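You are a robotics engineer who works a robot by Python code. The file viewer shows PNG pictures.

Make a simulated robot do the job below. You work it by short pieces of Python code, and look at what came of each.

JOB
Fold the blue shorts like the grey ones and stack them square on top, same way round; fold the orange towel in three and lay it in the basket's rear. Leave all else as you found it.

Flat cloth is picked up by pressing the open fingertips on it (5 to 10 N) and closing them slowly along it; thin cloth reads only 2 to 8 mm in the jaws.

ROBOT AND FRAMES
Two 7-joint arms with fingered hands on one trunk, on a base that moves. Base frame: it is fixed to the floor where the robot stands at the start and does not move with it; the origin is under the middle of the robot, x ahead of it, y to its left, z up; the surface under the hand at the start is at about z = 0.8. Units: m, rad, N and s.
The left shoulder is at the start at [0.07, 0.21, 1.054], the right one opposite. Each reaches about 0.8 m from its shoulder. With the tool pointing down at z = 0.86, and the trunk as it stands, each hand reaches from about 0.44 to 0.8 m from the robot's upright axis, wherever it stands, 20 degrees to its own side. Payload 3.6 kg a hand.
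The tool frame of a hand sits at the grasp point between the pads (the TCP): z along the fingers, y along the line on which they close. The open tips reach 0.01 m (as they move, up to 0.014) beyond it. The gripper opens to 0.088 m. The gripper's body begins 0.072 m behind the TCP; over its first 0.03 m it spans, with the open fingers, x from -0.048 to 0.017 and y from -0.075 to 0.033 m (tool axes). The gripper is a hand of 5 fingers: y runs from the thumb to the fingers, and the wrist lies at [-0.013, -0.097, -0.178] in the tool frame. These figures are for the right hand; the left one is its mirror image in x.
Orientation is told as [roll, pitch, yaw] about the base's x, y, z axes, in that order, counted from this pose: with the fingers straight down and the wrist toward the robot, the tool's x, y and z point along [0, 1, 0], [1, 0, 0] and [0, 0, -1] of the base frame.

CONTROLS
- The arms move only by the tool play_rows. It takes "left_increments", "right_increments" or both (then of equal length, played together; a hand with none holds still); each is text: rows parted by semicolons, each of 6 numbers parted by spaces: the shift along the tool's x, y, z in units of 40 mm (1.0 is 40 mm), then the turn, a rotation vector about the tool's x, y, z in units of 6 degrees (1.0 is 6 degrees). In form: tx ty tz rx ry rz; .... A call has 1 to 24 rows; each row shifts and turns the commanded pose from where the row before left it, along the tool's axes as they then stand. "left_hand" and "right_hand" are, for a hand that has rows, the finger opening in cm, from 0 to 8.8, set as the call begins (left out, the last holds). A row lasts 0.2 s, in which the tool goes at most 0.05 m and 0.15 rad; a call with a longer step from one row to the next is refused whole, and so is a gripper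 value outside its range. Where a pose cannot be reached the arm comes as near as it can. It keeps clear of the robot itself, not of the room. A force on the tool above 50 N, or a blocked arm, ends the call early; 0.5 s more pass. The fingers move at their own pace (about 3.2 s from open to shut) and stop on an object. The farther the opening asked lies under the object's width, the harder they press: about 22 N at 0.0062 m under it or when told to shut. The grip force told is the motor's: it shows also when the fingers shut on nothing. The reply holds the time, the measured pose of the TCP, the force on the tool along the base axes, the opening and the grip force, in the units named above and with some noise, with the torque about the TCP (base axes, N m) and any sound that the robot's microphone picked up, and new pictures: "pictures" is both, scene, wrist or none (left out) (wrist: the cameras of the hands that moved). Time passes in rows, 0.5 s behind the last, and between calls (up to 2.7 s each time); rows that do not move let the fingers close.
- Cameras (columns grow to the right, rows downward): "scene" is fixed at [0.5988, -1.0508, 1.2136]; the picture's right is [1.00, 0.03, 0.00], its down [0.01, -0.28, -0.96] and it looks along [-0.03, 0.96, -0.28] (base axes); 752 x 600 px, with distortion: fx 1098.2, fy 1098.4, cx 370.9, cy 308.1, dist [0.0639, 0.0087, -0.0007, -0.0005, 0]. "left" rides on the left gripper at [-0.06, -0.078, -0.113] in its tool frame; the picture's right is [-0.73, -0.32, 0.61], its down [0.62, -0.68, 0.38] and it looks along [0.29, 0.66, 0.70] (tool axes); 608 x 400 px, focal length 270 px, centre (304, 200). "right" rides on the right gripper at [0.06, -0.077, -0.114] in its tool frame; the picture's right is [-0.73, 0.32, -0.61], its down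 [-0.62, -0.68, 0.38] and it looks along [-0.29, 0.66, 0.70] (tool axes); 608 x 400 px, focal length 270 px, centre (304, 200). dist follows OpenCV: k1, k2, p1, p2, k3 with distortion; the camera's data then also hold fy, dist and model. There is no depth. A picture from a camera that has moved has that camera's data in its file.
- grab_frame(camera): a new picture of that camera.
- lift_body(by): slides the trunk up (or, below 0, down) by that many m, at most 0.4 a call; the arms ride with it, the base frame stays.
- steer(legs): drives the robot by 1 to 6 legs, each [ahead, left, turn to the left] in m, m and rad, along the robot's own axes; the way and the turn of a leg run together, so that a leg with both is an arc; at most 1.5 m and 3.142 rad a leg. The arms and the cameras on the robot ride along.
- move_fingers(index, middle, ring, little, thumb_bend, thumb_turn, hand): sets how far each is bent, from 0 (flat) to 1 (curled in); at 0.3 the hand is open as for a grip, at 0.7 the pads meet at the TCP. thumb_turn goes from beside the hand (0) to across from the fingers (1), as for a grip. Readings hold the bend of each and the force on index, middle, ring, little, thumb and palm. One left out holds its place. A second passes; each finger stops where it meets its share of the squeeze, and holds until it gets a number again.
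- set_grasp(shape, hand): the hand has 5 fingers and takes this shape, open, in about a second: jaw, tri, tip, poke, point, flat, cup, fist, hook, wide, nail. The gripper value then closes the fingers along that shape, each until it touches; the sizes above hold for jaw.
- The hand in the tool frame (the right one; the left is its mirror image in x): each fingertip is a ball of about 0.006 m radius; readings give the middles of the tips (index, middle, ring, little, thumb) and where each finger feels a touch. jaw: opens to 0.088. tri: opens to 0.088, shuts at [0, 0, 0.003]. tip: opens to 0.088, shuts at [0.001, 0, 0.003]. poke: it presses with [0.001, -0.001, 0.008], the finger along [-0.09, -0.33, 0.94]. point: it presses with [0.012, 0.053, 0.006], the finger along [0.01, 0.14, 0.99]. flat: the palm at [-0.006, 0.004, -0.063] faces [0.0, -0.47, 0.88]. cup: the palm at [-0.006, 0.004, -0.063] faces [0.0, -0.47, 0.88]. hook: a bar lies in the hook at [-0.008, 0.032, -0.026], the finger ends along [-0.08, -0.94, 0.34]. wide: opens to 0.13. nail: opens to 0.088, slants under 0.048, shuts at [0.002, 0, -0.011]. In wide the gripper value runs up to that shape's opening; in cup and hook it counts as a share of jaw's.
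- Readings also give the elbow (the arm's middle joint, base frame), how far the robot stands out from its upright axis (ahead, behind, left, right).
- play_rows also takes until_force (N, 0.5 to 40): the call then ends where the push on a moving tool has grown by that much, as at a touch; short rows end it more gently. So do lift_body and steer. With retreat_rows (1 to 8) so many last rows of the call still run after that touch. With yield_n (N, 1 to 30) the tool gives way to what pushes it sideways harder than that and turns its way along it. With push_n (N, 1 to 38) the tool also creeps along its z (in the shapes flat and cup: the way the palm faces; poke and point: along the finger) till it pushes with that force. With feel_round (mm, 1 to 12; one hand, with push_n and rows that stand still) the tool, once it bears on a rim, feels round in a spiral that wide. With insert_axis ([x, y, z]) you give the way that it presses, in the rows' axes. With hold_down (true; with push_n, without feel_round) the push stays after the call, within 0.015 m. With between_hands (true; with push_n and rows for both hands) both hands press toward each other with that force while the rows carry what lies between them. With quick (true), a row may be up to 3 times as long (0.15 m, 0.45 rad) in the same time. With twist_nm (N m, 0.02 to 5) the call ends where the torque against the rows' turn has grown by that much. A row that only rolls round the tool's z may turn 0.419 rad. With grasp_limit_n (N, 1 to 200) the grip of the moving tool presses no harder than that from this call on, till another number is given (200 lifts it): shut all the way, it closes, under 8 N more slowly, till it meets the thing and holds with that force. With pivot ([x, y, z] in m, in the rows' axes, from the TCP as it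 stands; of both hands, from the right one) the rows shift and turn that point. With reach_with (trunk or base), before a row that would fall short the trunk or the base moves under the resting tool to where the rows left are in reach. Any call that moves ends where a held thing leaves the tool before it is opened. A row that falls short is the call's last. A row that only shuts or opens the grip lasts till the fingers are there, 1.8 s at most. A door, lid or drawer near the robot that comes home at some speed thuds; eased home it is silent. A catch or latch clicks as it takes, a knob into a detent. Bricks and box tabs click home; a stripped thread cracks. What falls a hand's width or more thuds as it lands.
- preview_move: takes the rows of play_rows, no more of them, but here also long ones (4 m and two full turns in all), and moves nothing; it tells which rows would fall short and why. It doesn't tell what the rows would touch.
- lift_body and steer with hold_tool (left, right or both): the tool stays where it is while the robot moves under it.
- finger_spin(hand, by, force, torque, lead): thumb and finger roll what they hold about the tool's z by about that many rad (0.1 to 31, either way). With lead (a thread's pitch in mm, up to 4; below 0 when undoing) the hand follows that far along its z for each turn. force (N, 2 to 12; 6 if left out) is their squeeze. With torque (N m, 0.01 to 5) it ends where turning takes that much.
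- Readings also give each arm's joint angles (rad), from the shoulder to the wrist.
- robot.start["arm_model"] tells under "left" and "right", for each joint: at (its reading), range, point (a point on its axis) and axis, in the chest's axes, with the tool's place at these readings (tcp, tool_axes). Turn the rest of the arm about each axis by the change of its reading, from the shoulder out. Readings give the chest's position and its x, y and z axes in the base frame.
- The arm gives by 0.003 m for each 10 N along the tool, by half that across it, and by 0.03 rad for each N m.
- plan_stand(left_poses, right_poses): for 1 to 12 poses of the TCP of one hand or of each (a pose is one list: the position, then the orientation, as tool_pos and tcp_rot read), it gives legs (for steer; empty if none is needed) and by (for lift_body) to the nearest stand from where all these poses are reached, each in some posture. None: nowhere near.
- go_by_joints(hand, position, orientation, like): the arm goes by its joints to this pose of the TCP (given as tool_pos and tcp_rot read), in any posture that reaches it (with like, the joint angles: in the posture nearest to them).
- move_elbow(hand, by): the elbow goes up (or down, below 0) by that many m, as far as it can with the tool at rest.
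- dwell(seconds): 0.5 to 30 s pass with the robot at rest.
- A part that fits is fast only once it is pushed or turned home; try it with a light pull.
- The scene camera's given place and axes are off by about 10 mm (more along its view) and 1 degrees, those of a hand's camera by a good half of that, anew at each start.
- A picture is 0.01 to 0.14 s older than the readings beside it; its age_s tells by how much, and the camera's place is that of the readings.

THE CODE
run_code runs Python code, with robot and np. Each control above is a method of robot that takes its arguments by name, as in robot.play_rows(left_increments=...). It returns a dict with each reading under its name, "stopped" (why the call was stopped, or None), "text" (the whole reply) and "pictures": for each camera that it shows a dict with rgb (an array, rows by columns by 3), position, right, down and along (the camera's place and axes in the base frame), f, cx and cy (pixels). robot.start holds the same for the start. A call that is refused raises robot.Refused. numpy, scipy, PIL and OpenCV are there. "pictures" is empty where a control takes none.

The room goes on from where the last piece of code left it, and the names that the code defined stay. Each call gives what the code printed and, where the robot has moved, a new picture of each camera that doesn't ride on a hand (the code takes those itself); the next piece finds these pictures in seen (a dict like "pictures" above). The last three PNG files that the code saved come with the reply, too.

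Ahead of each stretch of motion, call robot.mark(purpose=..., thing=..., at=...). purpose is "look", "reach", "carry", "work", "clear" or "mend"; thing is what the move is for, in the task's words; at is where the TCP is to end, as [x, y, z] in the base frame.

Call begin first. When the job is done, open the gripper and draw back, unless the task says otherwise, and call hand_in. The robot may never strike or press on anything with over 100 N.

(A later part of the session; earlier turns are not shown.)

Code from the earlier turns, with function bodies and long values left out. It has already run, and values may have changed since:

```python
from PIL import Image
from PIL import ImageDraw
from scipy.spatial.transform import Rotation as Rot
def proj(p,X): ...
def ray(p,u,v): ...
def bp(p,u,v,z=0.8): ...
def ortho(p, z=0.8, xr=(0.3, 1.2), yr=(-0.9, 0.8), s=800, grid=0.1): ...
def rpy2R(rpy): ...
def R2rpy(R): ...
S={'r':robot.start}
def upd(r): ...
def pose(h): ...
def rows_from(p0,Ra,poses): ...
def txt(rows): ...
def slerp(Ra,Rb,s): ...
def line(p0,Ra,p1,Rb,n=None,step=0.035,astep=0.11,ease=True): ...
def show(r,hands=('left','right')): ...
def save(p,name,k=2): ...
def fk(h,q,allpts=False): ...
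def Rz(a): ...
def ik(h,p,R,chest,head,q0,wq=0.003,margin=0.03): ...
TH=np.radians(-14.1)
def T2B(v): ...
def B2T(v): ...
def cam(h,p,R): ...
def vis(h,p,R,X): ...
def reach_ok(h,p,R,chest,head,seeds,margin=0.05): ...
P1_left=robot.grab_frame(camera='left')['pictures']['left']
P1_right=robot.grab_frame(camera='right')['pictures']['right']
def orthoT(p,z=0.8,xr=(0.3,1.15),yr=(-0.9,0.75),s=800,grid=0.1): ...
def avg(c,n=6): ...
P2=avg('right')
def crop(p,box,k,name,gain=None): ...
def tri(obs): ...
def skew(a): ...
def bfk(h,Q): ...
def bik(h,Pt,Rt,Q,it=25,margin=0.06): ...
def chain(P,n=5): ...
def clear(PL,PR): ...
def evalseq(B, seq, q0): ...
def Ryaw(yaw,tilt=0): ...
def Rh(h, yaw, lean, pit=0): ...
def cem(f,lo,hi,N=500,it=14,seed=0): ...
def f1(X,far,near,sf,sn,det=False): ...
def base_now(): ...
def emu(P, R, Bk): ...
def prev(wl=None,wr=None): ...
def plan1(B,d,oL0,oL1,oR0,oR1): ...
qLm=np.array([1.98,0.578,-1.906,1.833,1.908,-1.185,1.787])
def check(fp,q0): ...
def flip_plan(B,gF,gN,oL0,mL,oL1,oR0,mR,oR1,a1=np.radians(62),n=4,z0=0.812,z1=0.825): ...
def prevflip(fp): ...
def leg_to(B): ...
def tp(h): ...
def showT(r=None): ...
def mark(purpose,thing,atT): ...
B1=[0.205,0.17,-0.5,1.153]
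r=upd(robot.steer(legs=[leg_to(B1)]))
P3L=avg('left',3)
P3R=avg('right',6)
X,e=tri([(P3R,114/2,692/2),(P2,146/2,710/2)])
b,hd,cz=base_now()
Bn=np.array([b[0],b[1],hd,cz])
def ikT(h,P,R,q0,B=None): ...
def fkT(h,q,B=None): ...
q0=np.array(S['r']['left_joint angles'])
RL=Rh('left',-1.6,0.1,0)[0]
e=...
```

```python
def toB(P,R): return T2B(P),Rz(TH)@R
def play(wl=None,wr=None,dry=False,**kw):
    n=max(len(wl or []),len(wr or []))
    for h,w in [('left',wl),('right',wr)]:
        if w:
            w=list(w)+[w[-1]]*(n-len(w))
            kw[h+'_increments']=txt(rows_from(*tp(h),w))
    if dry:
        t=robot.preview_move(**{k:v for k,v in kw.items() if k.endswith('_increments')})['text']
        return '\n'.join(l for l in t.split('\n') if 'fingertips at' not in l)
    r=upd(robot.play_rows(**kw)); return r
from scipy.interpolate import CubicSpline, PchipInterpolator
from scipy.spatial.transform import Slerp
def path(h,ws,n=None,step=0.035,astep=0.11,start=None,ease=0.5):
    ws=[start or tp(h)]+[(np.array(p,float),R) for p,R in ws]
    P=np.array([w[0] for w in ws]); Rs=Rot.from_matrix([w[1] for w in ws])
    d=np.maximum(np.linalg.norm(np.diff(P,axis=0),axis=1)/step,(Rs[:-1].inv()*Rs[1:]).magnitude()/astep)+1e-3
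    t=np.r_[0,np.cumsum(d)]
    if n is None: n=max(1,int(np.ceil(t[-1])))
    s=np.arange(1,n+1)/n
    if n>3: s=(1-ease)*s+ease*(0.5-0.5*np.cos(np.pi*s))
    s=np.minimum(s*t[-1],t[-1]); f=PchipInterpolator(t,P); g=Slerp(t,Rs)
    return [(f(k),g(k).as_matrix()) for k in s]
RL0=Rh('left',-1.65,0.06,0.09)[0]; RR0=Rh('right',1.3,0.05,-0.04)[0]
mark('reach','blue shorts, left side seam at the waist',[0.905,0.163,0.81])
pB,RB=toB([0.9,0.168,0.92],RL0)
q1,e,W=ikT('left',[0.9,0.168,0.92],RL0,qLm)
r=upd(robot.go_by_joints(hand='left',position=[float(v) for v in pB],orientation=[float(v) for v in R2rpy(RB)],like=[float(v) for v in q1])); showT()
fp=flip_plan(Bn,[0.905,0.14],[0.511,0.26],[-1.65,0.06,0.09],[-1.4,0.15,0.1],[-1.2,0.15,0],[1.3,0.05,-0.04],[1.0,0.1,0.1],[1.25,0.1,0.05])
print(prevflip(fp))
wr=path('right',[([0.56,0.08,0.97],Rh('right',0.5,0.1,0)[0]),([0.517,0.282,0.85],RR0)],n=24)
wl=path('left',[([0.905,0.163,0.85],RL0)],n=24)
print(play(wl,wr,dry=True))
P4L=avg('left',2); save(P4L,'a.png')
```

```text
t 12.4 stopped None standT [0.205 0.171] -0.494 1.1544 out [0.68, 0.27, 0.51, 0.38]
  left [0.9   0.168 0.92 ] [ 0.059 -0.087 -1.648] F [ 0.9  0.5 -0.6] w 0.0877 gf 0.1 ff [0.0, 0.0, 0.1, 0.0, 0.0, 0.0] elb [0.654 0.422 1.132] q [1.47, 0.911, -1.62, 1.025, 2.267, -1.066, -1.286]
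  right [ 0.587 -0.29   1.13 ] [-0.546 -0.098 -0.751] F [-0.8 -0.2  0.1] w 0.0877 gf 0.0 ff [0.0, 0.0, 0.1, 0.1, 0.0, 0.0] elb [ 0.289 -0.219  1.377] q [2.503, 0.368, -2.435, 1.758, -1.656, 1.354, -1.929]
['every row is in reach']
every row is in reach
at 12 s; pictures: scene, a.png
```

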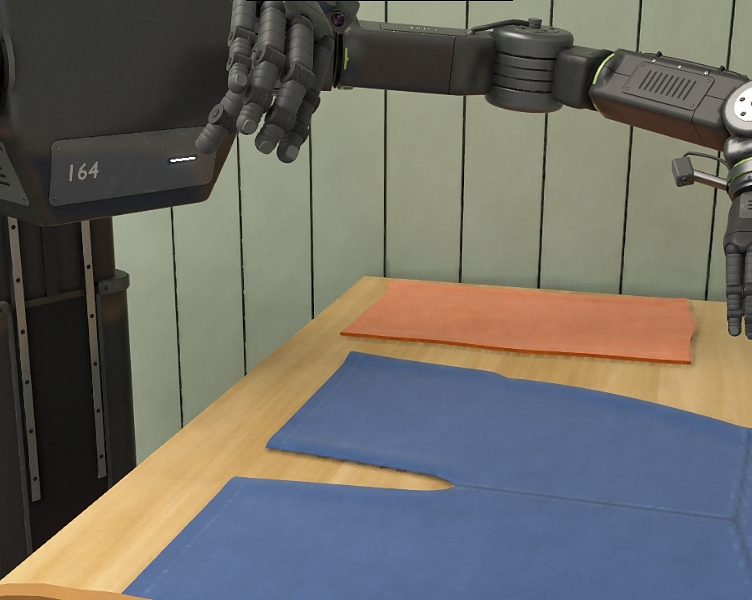

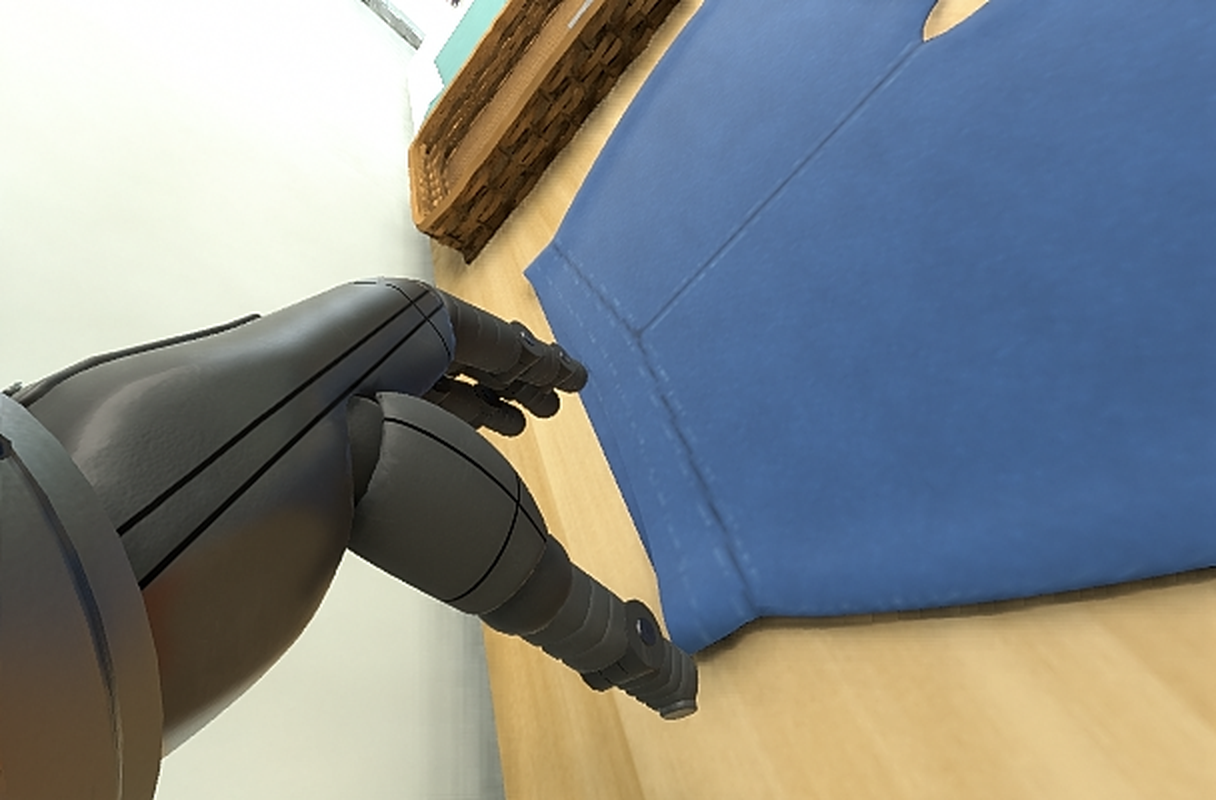

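```python
mark('reach','blue shorts, left side seam',[0.517,0.282,0.81])
r=play(wl,wr,left_hand=4.5,right_hand=4.5); showT(); print(r['left_fingertips'],r['right_fingertips'])
def tips(h):
    p,R=tp(h); return p+np.array(S['r'][h+'_fingertips'])@R.T
def annot(p,pts,name,k=2,box=None):
    im=Image.fromarray(p['rgb']).resize((p['rgb'].shape[1]*k,p['rgb'].shape[0]*k),Image.LANCZOS); d=ImageDraw.Draw(im)
    for X,c in pts:
        for u,v in np.atleast_2d(proj(p,T2B(X))):
            if np.isfinite(u): d.ellipse([(u+.5)*k-3,(v+.5)*k-3,(u+.5)*k+3,(v+.5)*k+3],outline=c)
    if box: im=im.crop([b*k for b in box])
    im.save(name)
def down(X,z): X=np.array(X,float).copy(); X[...,2]=z; return X
P5L=avg('left',2);P5R=avg('right',3)
annot(P5L,[(tips('left'),'red'),(down(tips('left'),0.803),'lime')],'a.png')
annot(P5R,[(tips('right'),'red'),(down(tips('right'),0.803),'lime')],'b.png')
print(tips('left'),tips('right'))
```

```text
t 17.7 stopped None standT [0.206 0.172] -0.494 1.1527 out [0.68, 0.27, 0.49, 0.27]
  left [0.906 0.163 0.85 ] [ 0.059 -0.098 -1.649] F [-0.3 -0.2 -0.2] w 0.0444 gf 0.1 ff [0.1, 0.1, 0.1, 0.0, 0.0, 0.1] elb [0.657 0.396 1.097] q [1.333, 0.813, -1.607, 0.859, 2.339, -1.014, -1.445]
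  right [0.517 0.282 0.85 ] [-0.054  0.044  1.304] F [ 0.4 -0.4  0.5] w 0.0443 gf 0.0 ff [0.0, 0.0, 0.0, 0.0, 0.1, 0.1] elb [ 0.462 -0.091  1.09 ] q [1.377, -0.248, -1.833, 1.761, -2.054, 0.836, -2.789]
[[-0.0048, 0.0288, 0.0031], [0.009, 0.028, 0.0033], [0.0223, 0.0289, 0.0002], [0.0348, 0.0315, -0.01], [0.0, -0.0289, 0.001]] [[0.005, 0.029, 0.0022], [-0.0093, 0.0289, 0.0046], [-0.024, 0.0287, 0.0004], [-0.0359, 0.0297, -0.0097], [-0.0003, -0.0285, 0.0019]]
[[0.899 0.134 0.85 ]
 [0.913 0.134 0.85 ]
 [0.926 0.132 0.854]
 [0.938 0.13  0.865]
 [0.908 0.191 0.846]] [[0.52  0.311 0.846]
 [0.534 0.307 0.845]
 [0.548 0.303 0.85 ]
 [0.559 0.302 0.861]
 [0.51  0.254 0.85 ]]
at 18 s; pictures: scene, a.png, b.png
```

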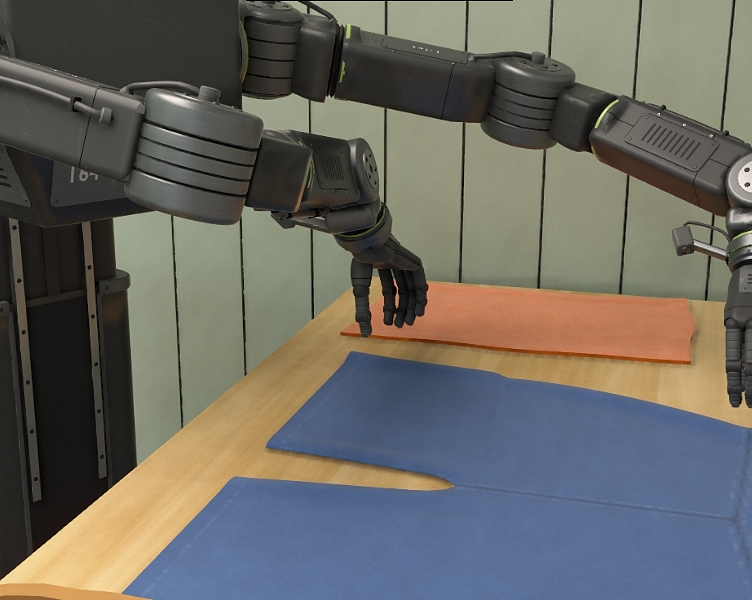

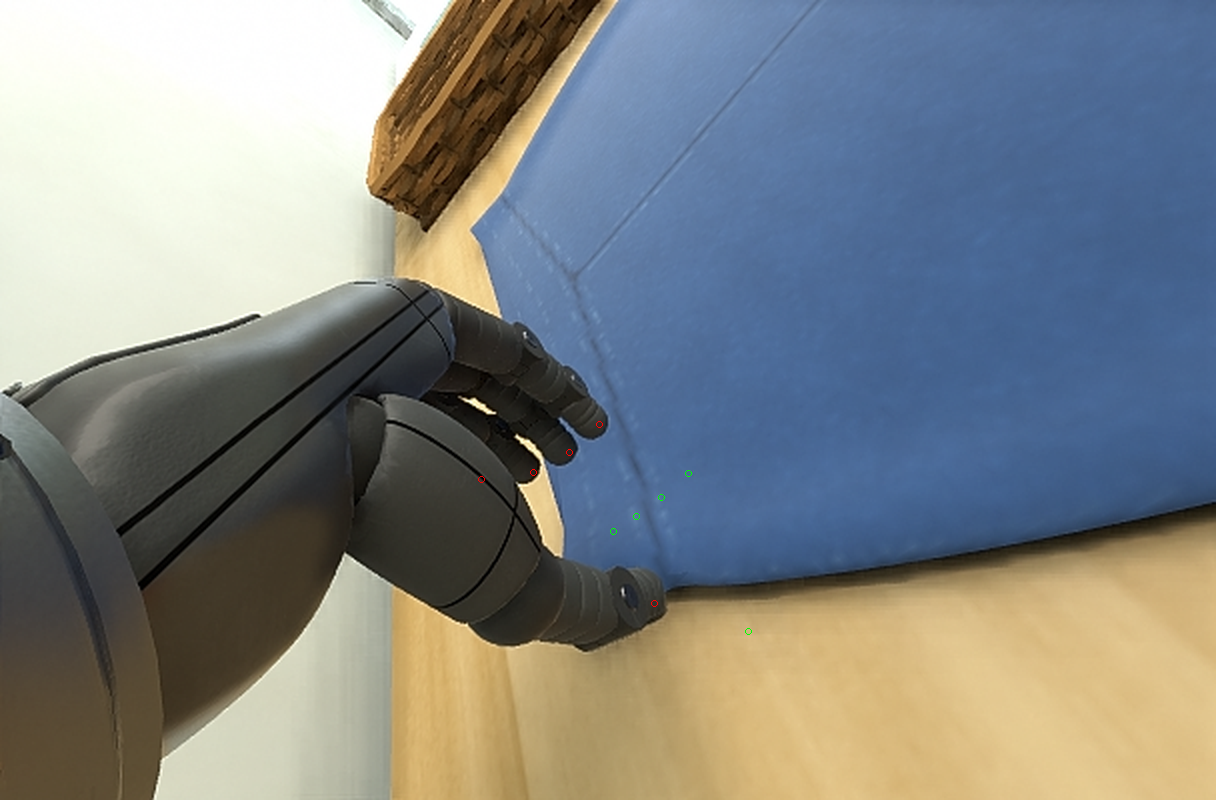

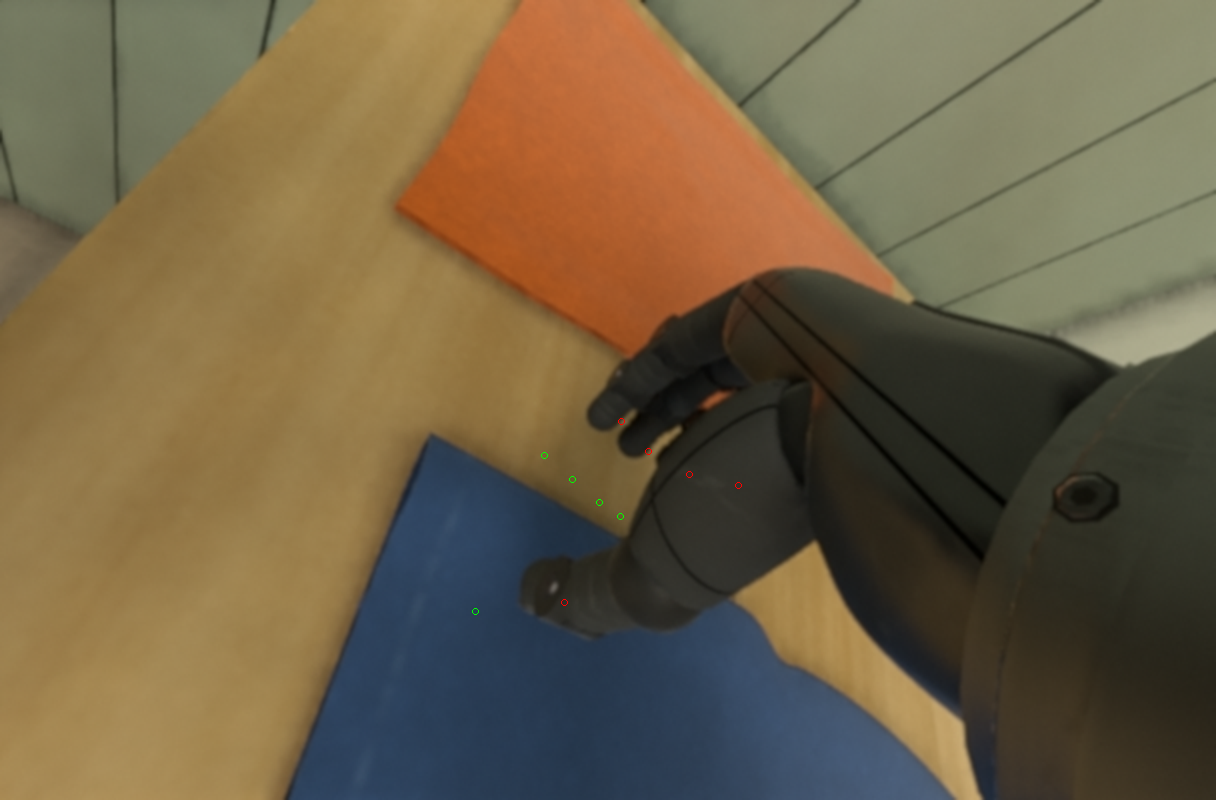

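```python
mark('reach','blue shorts, left side seam',[0.516,0.281,0.808])
wl=path('left',[([0.907,0.162,0.819],RL0)],n=4); wr=path('right',[([0.515,0.281,0.819],RR0)],n=4)
r=play(wl,wr,until_force=5); showT()
Z=lambda n:'; '.join(['0 0 0 0 0 0']*n)
r=upd(robot.play_rows(left_increments=Z(7),right_increments=Z(7),push_n=7)); showT()
print(tips('left'),tips('right')); print(r['text'])
P6L=avg('left',1);P6R=avg('right',2)
annot(P6L,[(tips('left'),'red')],'a.png'); annot(P6R,[(tips('right'),'red')],'b.png')
```

```text
t 19.4 stopped None standT [0.206 0.172] -0.494 1.1536 out [0.68, 0.27, 0.49, 0.27]
  left [0.906 0.162 0.819] [ 0.063 -0.087 -1.649] F [ 0.5  0.2 -0.4] w 0.0444 gf 0.0 ff [0.0, 0.0, 0.1, 0.0, 0.0, 0.0] elb [0.657 0.382 1.081] q [1.271, 0.759, -1.595, 0.768, 2.358, -1.002, -1.513]
  right [0.514 0.281 0.819] [-0.049  0.037  1.298] F [ 0.5  0.5 -0.1] w 0.0443 gf 0.0 ff [0.1, 0.0, 0.0, 0.0, 0.0, 0.1] elb [ 0.446 -0.094  1.041] q [1.203, -0.213, -1.819, 1.728, -2.164, 0.892, -2.864]
t 21.0 stopped None standT [0.203 0.172] -0.494 1.1538 out [0.68, 0.27, 0.49, 0.27]
  left [0.907 0.161 0.813] [ 0.063 -0.08  -1.648] F [0.2 0.3 8.9] w 0.0453 gf 0.1 ff [0.0, 0.0, 0.0, 0.0, 8.6, 0.1] elb [0.657 0.373 1.077] q [1.255, 0.731, -1.587, 0.719, 2.356, -1.011, -1.532]
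  right [0.514 0.281 0.811] [-0.049  0.028  1.298] F [ 0.6 -0.   8.2] w 0.0449 gf 0.1 ff [7.8, 0.0, 0.0, 0.1, 0.0, 0.1] elb [ 0.444 -0.094  1.036] q [1.185, -0.211, -1.834, 1.71, -2.176, 0.867, -2.873]
[[0.9   0.132 0.812]
 [0.914 0.132 0.812]
 [0.927 0.131 0.816]
 [0.938 0.128 0.827]
 [0.909 0.19  0.807]] [[0.516 0.309 0.807]
 [0.531 0.306 0.808]
 [0.545 0.302 0.811]
 [0.556 0.301 0.822]
 [0.507 0.254 0.81 ]]
time_s: 21.0
left_tool_pos: [0.9185, -0.0648, 0.8128]
left_tcp_rot: [0.063, -0.08, -1.894]
left_contact_force: [0.3, 0.2, 8.9]
left_mean force: [0.68, 0.17, 4.37]
left_ft_torque: [0.36, 0.06, -0.05]
left_grip_width: 0.0453
left_finger_force: 0.1
left_shape: jaw
left_bend: [0.5, 0.5, 0.49, 0.5, 0.51, 1.0]
left_finger forces: [0.0, 0.0, 0.0, 0.0, 8.6, 0.1]
left_fingertips: [[-0.0048, 0.0288, 0.0031], [0.009, 0.028, 0.0033], [0.0223, 0.0289, 0.0002], [0.0348, 0.0315, -0.01], [0.0, -0.0293, 0.0036]]
left_touch: [-, -, -, -, [-0.0028, -0.0333, 0.0099]]
left_joint angles: [1.255, 0.731, -1.587, 0.719, 2.356, -1.011, -1.532]
left_elbow: [0.728, 0.202, 1.077]
right_tool_pos: [0.5669, 0.1476, 0.8109]
right_tcp_rot: [-0.049, 0.028, 1.052]
right_contact_force: [0.6, -0.2, 8.2]
right_mean force: [0.62, 0.21, 3.18]
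right_ft_torque: [0.18, -0.05, -0.01]
right_grip_width: 0.0449
right_finger_force: 0.1
right_shape: jaw
right_bend: [0.5, 0.5, 0.49, 0.5, 0.5, 1.0]
right_finger forces: [7.8, 0.0, 0.0, 0.1, 0.0, 0.1]
right_fingertips: [[0.0053, 0.0279, 0.0029], [-0.0093, 0.0282, 0.0026], [-0.024, 0.0287, 0.0004], [-0.0359, 0.0297, -0.0097], [-0.0003, -0.0285, 0.0019]]
right_touch: [[0.008, 0.0296, 0.01], -, -, -, -]
right_joint angles: [1.185, -0.211, -1.834, 1.71, -2.176, 0.867, -2.873]
right_elbow: [0.408, -0.199, 1.036]
left joints allow a turn about the tool's z of: [0.175, -0.698]
right joints allow a turn about the tool's z of: [0.873, -0.175]
trunk travel left (down, up): [-0.689, 0.251]
robot x, y, heading: [0.2365, 0.1179, -0.74]
stands out: [0.68, 0.27, 0.49, 0.27]
chest position: [0.2389, 0.117, 1.1538]
chest axes: [[0.7384, -0.6744, -0.0012], [0.6744, 0.7384, -0.0006], [0.0013, -0.0004, 1.0]]
at 21 s; pictures: scene, a.png, b.png
```

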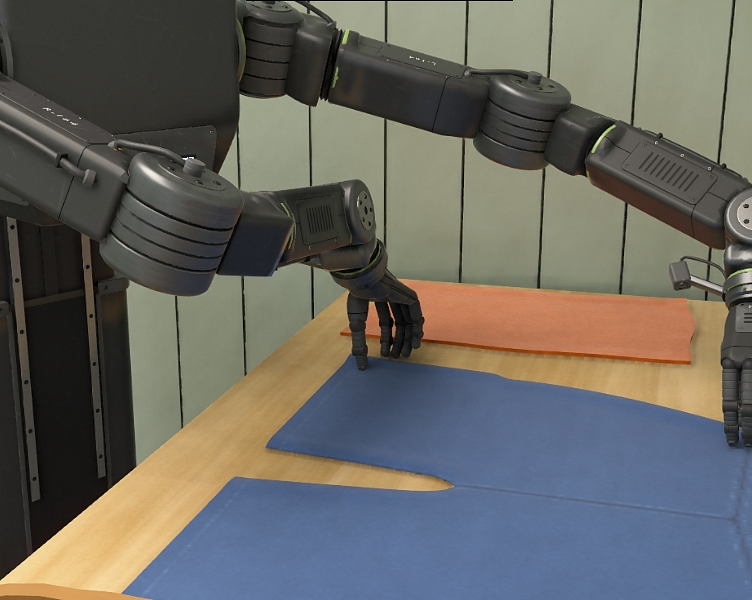

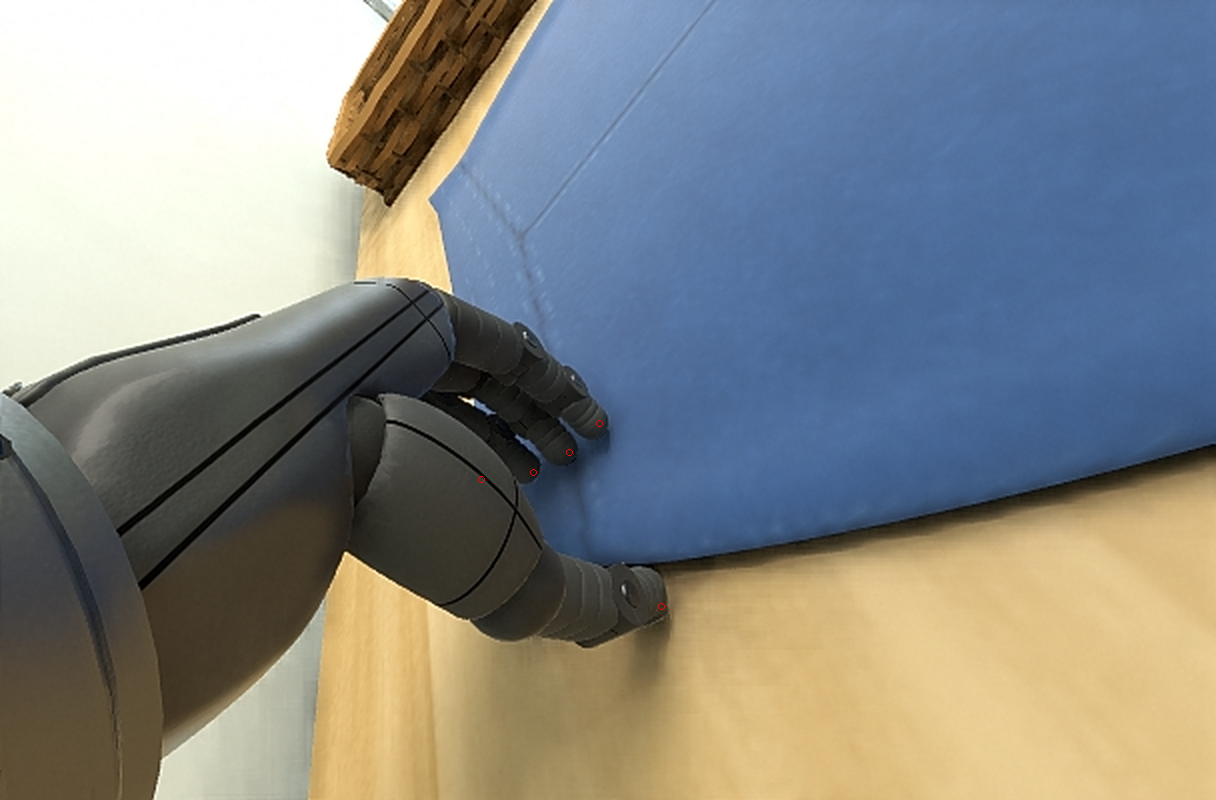

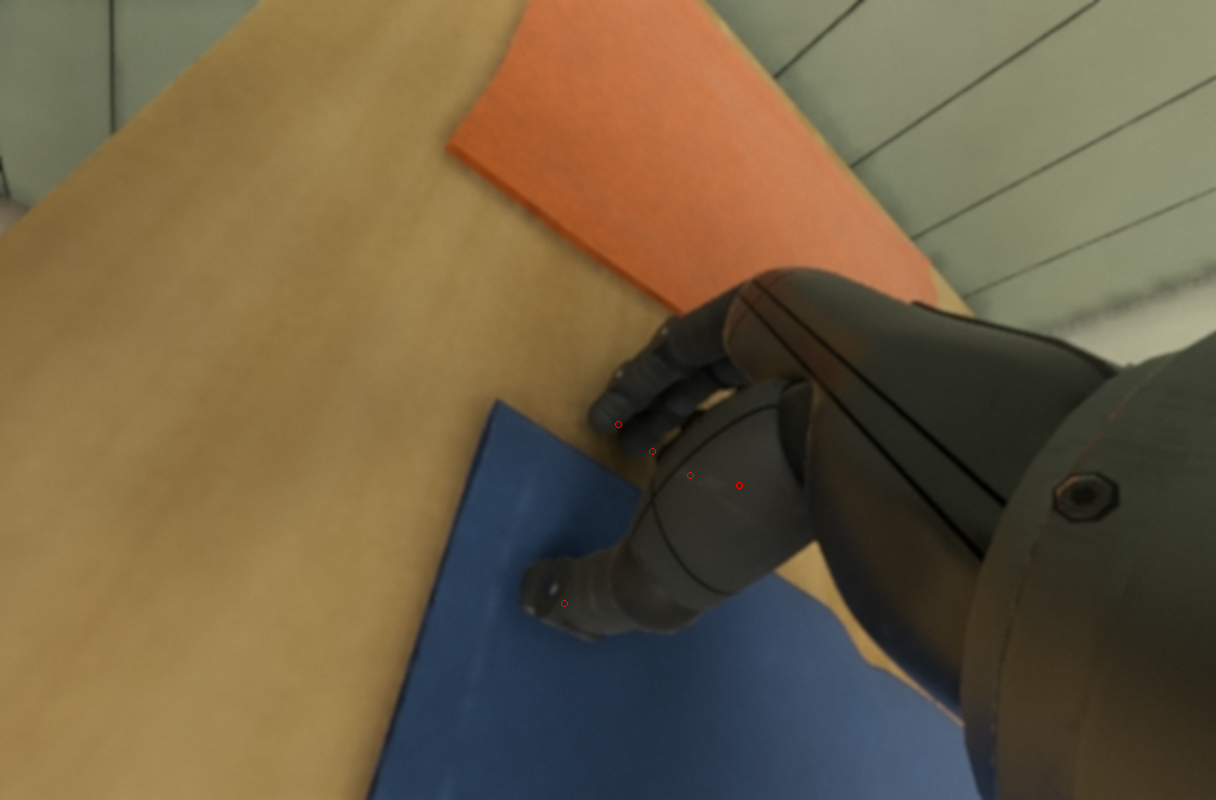

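```python
RL0=Rh('left',-1.65,0.05,0.02)[0]; RR0=Rh('right',1.3,0.04,0.005)[0]
pl,Rl=tp('left');pr,Rr=tp('right')
wl=line(pl,Rl,pl,RL0,n=2);wr=line(pr,Rr,pr,RR0,n=2)
r=play(wl+[wl[-1]]*2,wr+[wr[-1]]*2,push_n=7); showT(); print(tips('left'),tips('right'))
```

```text
t 22.2 stopped None standT [0.204 0.172] -0.494 1.1537 out [0.68, 0.27, 0.48, 0.27]
  left [0.906 0.161 0.811] [ 0.052 -0.03  -1.653] F [1.  0.6 3.6] w 0.0447 gf 0.1 ff [0.1, 0.0, 0.1, 0.0, 0.1, 0.0] elb [0.658 0.367 1.08 ] q [1.276, 0.712, -1.616, 0.712, 2.316, -1.021, -1.491]
  right [0.514 0.281 0.811] [-0.04   0.009  1.297] F [-0.5  0.5  7.6] w 0.0459 gf 0.0 ff [0.0, 0.1, 0.0, 0.0, 0.1, 0.0] elb [ 0.442 -0.098  1.034] q [1.178, -0.195, -1.831, 1.721, -2.182, 0.85, -2.873]
[[0.9   0.132 0.808]
 [0.913 0.132 0.809]
 [0.926 0.13  0.813]
 [0.938 0.127 0.824]
 [0.909 0.19  0.809]] [[0.515 0.31  0.808]
 [0.531 0.305 0.809]
 [0.545 0.302 0.811]
 [0.556 0.3   0.822]
 [0.506 0.253 0.808]]
at 22 s; pictures: scene
```

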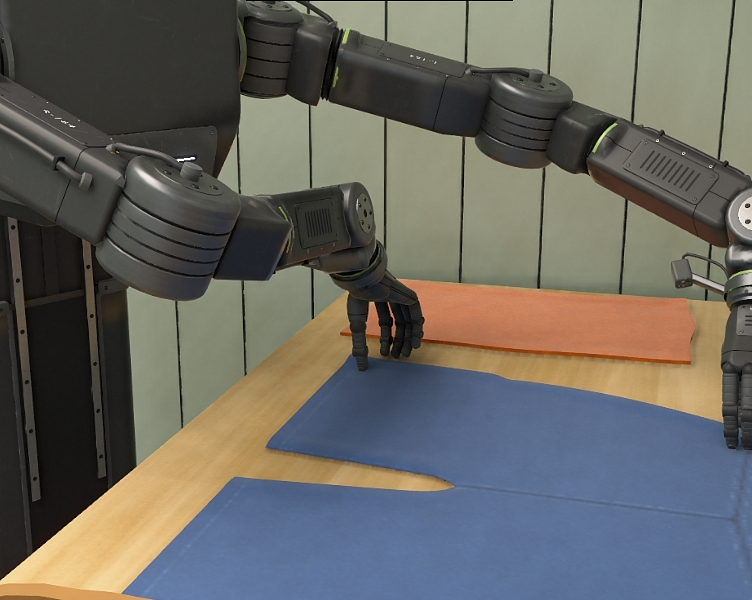

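```python
mark('work','blue shorts: pinch the left side seam',[0.51,0.262,0.81])
def rowsv(v,n): return [np.array(v,float)]*n
L=rowsv([0,0.0025/0.04,0,0,0,0],8)+rowsv([0]*6,3); Rr_=rowsv([0,-0.0025/0.04,0,0,0,0],8)+rowsv([0]*6,3)
r=upd(robot.play_rows(left_increments=txt(L),right_increments=txt(Rr_),left_hand=0,right_hand=0,push_n=7)); showT(); print(tips('left'),tips('right'))
P7L=avg('left',1);P7R=avg('right',2)
annot(P7L,[],'a.png'); annot(P7R,[],'b.png')
```

```text
t 25.0 stopped None standT [0.203 0.172] -0.494 1.1538 out [0.69, 0.27, 0.46, 0.27]
  left [0.905 0.141 0.812] [ 0.049 -0.028 -1.655] F [0.7 2.6 8.7] w 0.0 gf 22.3 ff [0.0, 0.1, 0.1, 0.0, 0.0, 0.0] elb [0.66  0.353 1.079] q [1.281, 0.667, -1.611, 0.688, 2.297, -1.018, -1.463]
  right [0.509 0.262 0.811] [-0.045  0.004  1.299] F [1.2 0.1 6.9] w 0.0 gf 21.5 ff [0.0, 0.1, 0.0, 0.0, 0.0, 0.0] elb [ 0.439 -0.118  1.035] q [1.19, -0.131, -1.836, 1.789, -2.197, 0.841, -2.866]
[[0.899 0.136 0.808]
 [0.913 0.135 0.809]
 [0.928 0.139 0.813]
 [0.94  0.138 0.824]
 [0.904 0.149 0.809]] [[0.504 0.264 0.808]
 [0.518 0.264 0.808]
 [0.531 0.255 0.811]
 [0.543 0.254 0.823]
 [0.508 0.25  0.808]]
at 25 s; pictures: scene, a.png, b.png
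```

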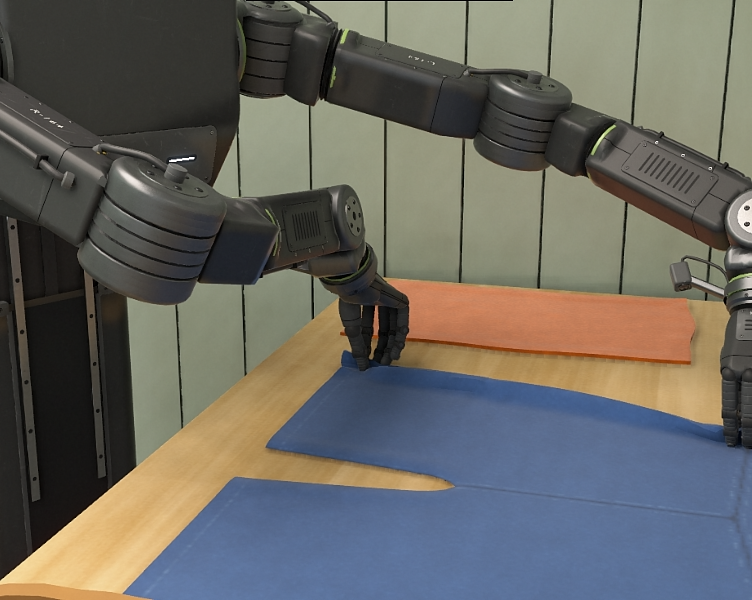

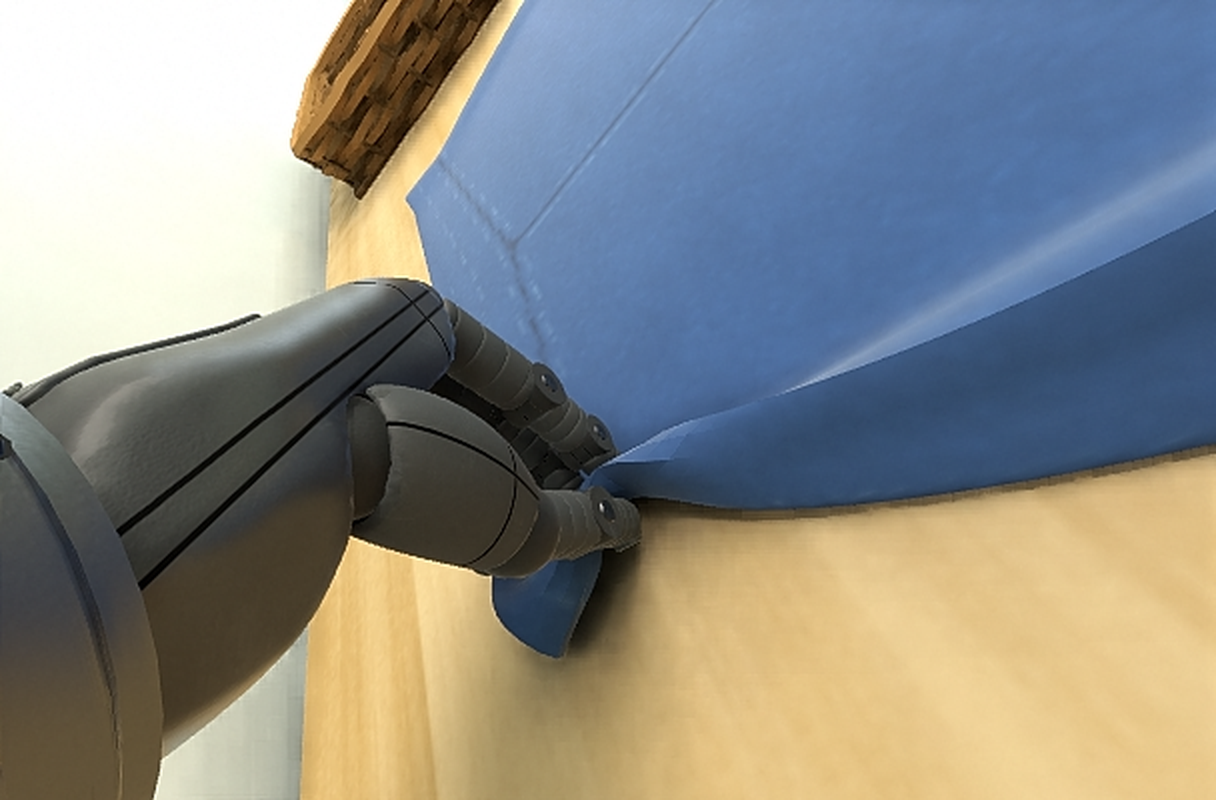

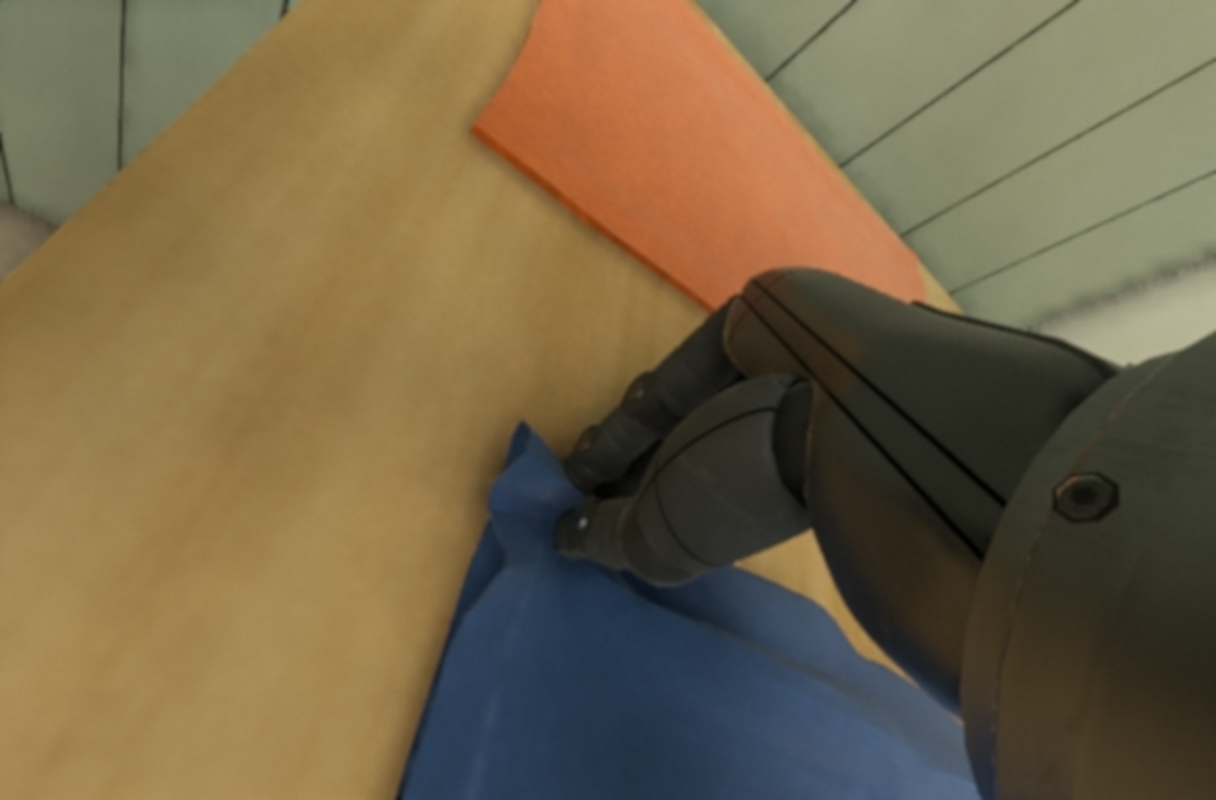

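```python
b,hd,cz=base_now(); Bn=np.array([b[0],b[1],hd,cz])
oL0=[-1.655,0.05,0.028];oR0=[1.3,0.045,0.0]
args=([0.905,0.141],[0.509,0.262],oL0,[-1.4,0.15,0.1],[-1.2,0.15,0],oR0,[1.0,0.1,0.1],[1.25,0.1,0.05])
fp=flip_plan(Bn,*args,n=4,z0=0.810,z1=0.815)
print(fp[1]); print(prevflip(fp))
wl=path('left',[(w[0],w[1]) for w in fp[2][1:]],n=14); wr=path('right',[(w[2],w[3]) for w in fp[2][1:]],n=14)
print(play(wl,wr,dry=True)); print(wl[-1][0],wr[-1][0])
mark('work','blue shorts: fold the left leg over the right',wr[-1][0])
r=play(wl,wr); showT()
P8L=avg('left',1);P8R=avg('right',2)
annot(P8L,[],'a.png'); annot(P8R,[],'b.png')
```

```text
[ 0.199 -0.18  -0.209  1.154]
['every row is in reach']
every row is in reach
[0.905 0.056 0.943] [0.509 0.113 1.052]
t 28.3 stopped None standT [0.205 0.171] -0.494 1.153 out [0.72, 0.27, 0.46, 0.36]
  left [0.905 0.056 0.94 ] [ 0.148 -0.098 -1.543] F [-0.5  0.3 -1.1] w 0.0 gf 22.5 ff [0.0, 0.1, 0.0, 0.0, 0.0, 0.1] elb [0.669 0.364 1.144] q [1.546, 0.719, -1.684, 1.058, 2.115, -0.829, -0.977]
  right [0.511 0.112 1.049] [-0.092 -0.105  0.855] F [ 1.2  0.1 -1.4] w 0.0 gf 22.1 ff [0.0, 0.0, 0.0, 0.1, 0.0, 0.1] elb [ 0.385 -0.259  1.184] q [1.656, 0.361, -1.384, 2.356, -1.918, 1.138, -2.409]
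at 29 s; pictures: scene, a.png, b.png
```

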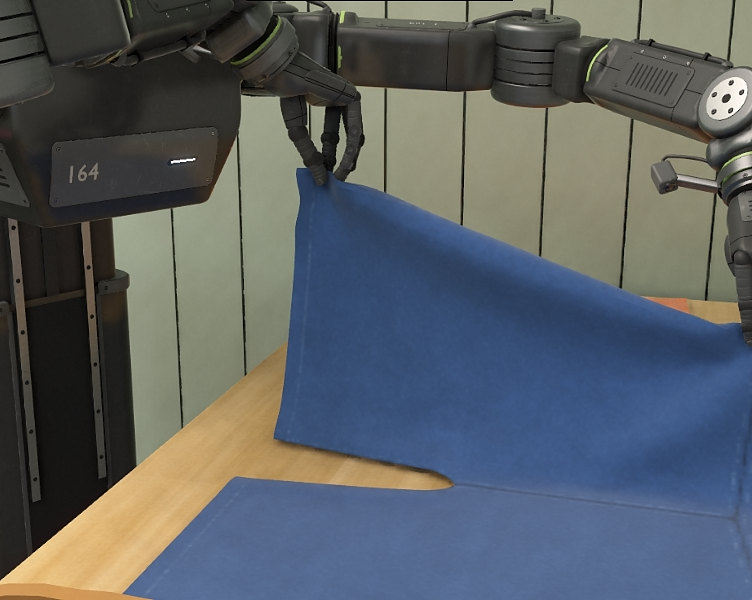

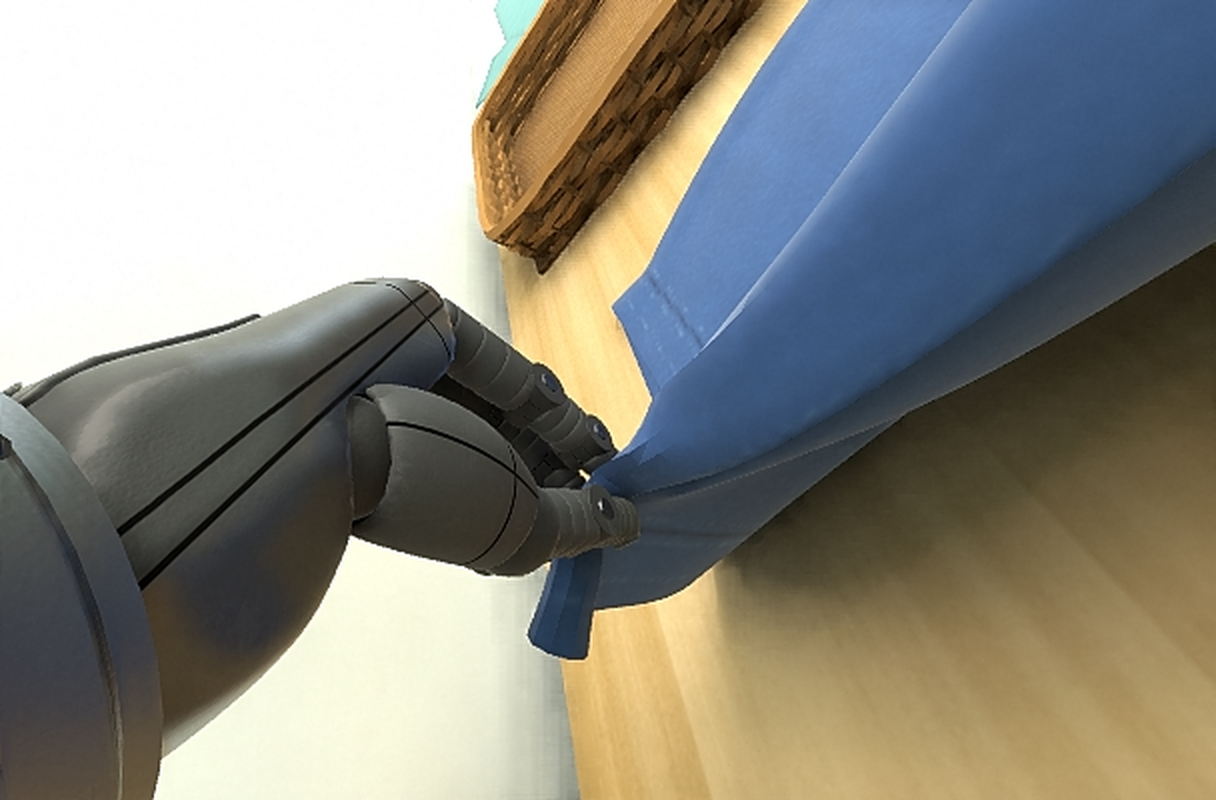

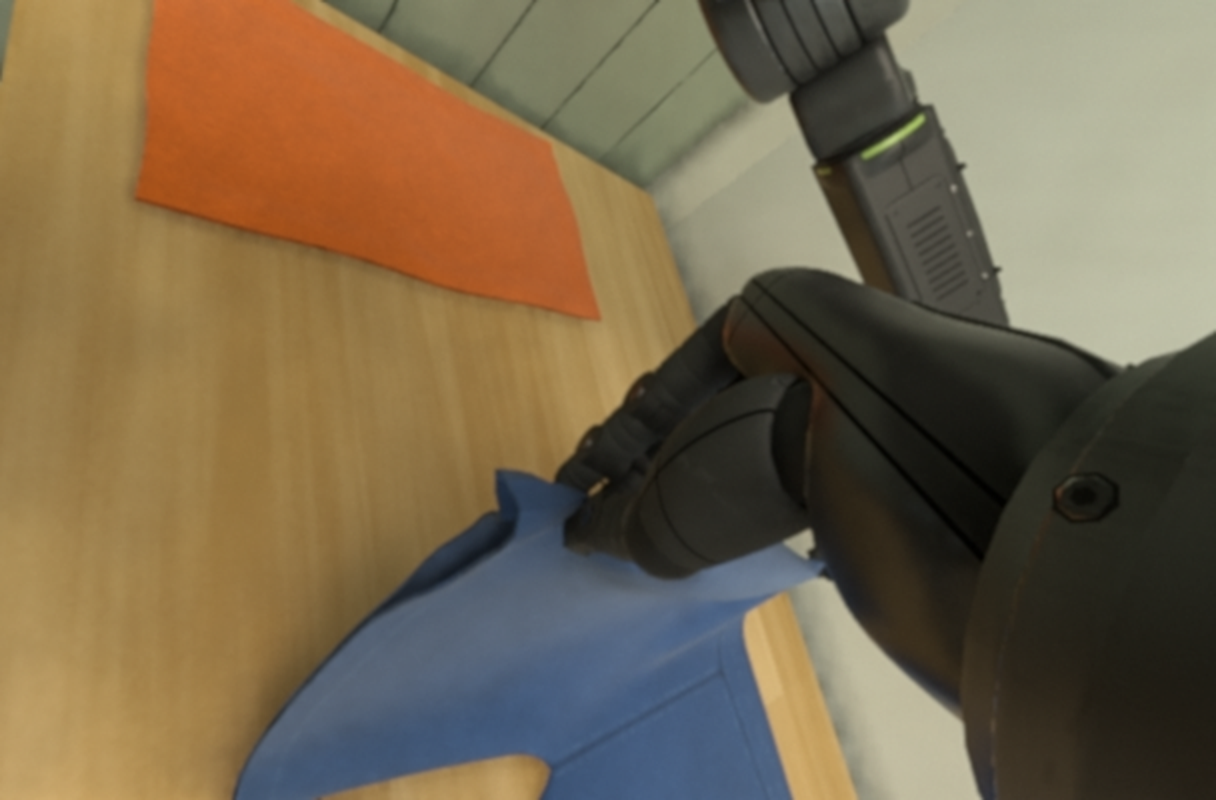

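```python
B2=fp[1]; print(leg_to(B2))
mark('work','blue shorts: fold the left leg over the right',[0.509,-0.15,1.05])
r=upd(robot.steer(legs=[leg_to(B2)])); showT()
P9L=avg('left',1);P9R=avg('right',2)
annot(P9L,[],'a.png'); annot(P9R,[],'b.png')
```

```text
[0.11552667485113084, -0.3324699980032526, 0.28509658739996147]
t 31.4 stopped None standT [ 0.198 -0.18 ] -0.199 1.153 out [0.72, 0.27, 0.46, 0.36]
  left [ 0.901 -0.087  0.94 ] [ 0.148 -0.101 -1.248] F [-0.1  0.5 -0.1] w 0.0 gf 21.4 ff [0.0, 0.1, 0.1, 0.0, 0.0, 0.0] elb [0.585 0.138 1.144] q [1.546, 0.721, -1.684, 1.059, 2.115, -0.829, -0.977]
  right [ 0.507 -0.148  1.048] [-0.096 -0.098  1.152] F [ 1.3  0.6 -0.9] w 0.0 gf 21.8 ff [0.0, 0.0, 0.0, 0.1, 0.0, 0.0] elb [ 0.495 -0.54   1.184] q [1.656, 0.358, -1.386, 2.354, -1.916, 1.14, -2.409]
at 32 s; pictures: scene, a.png, b.png
```

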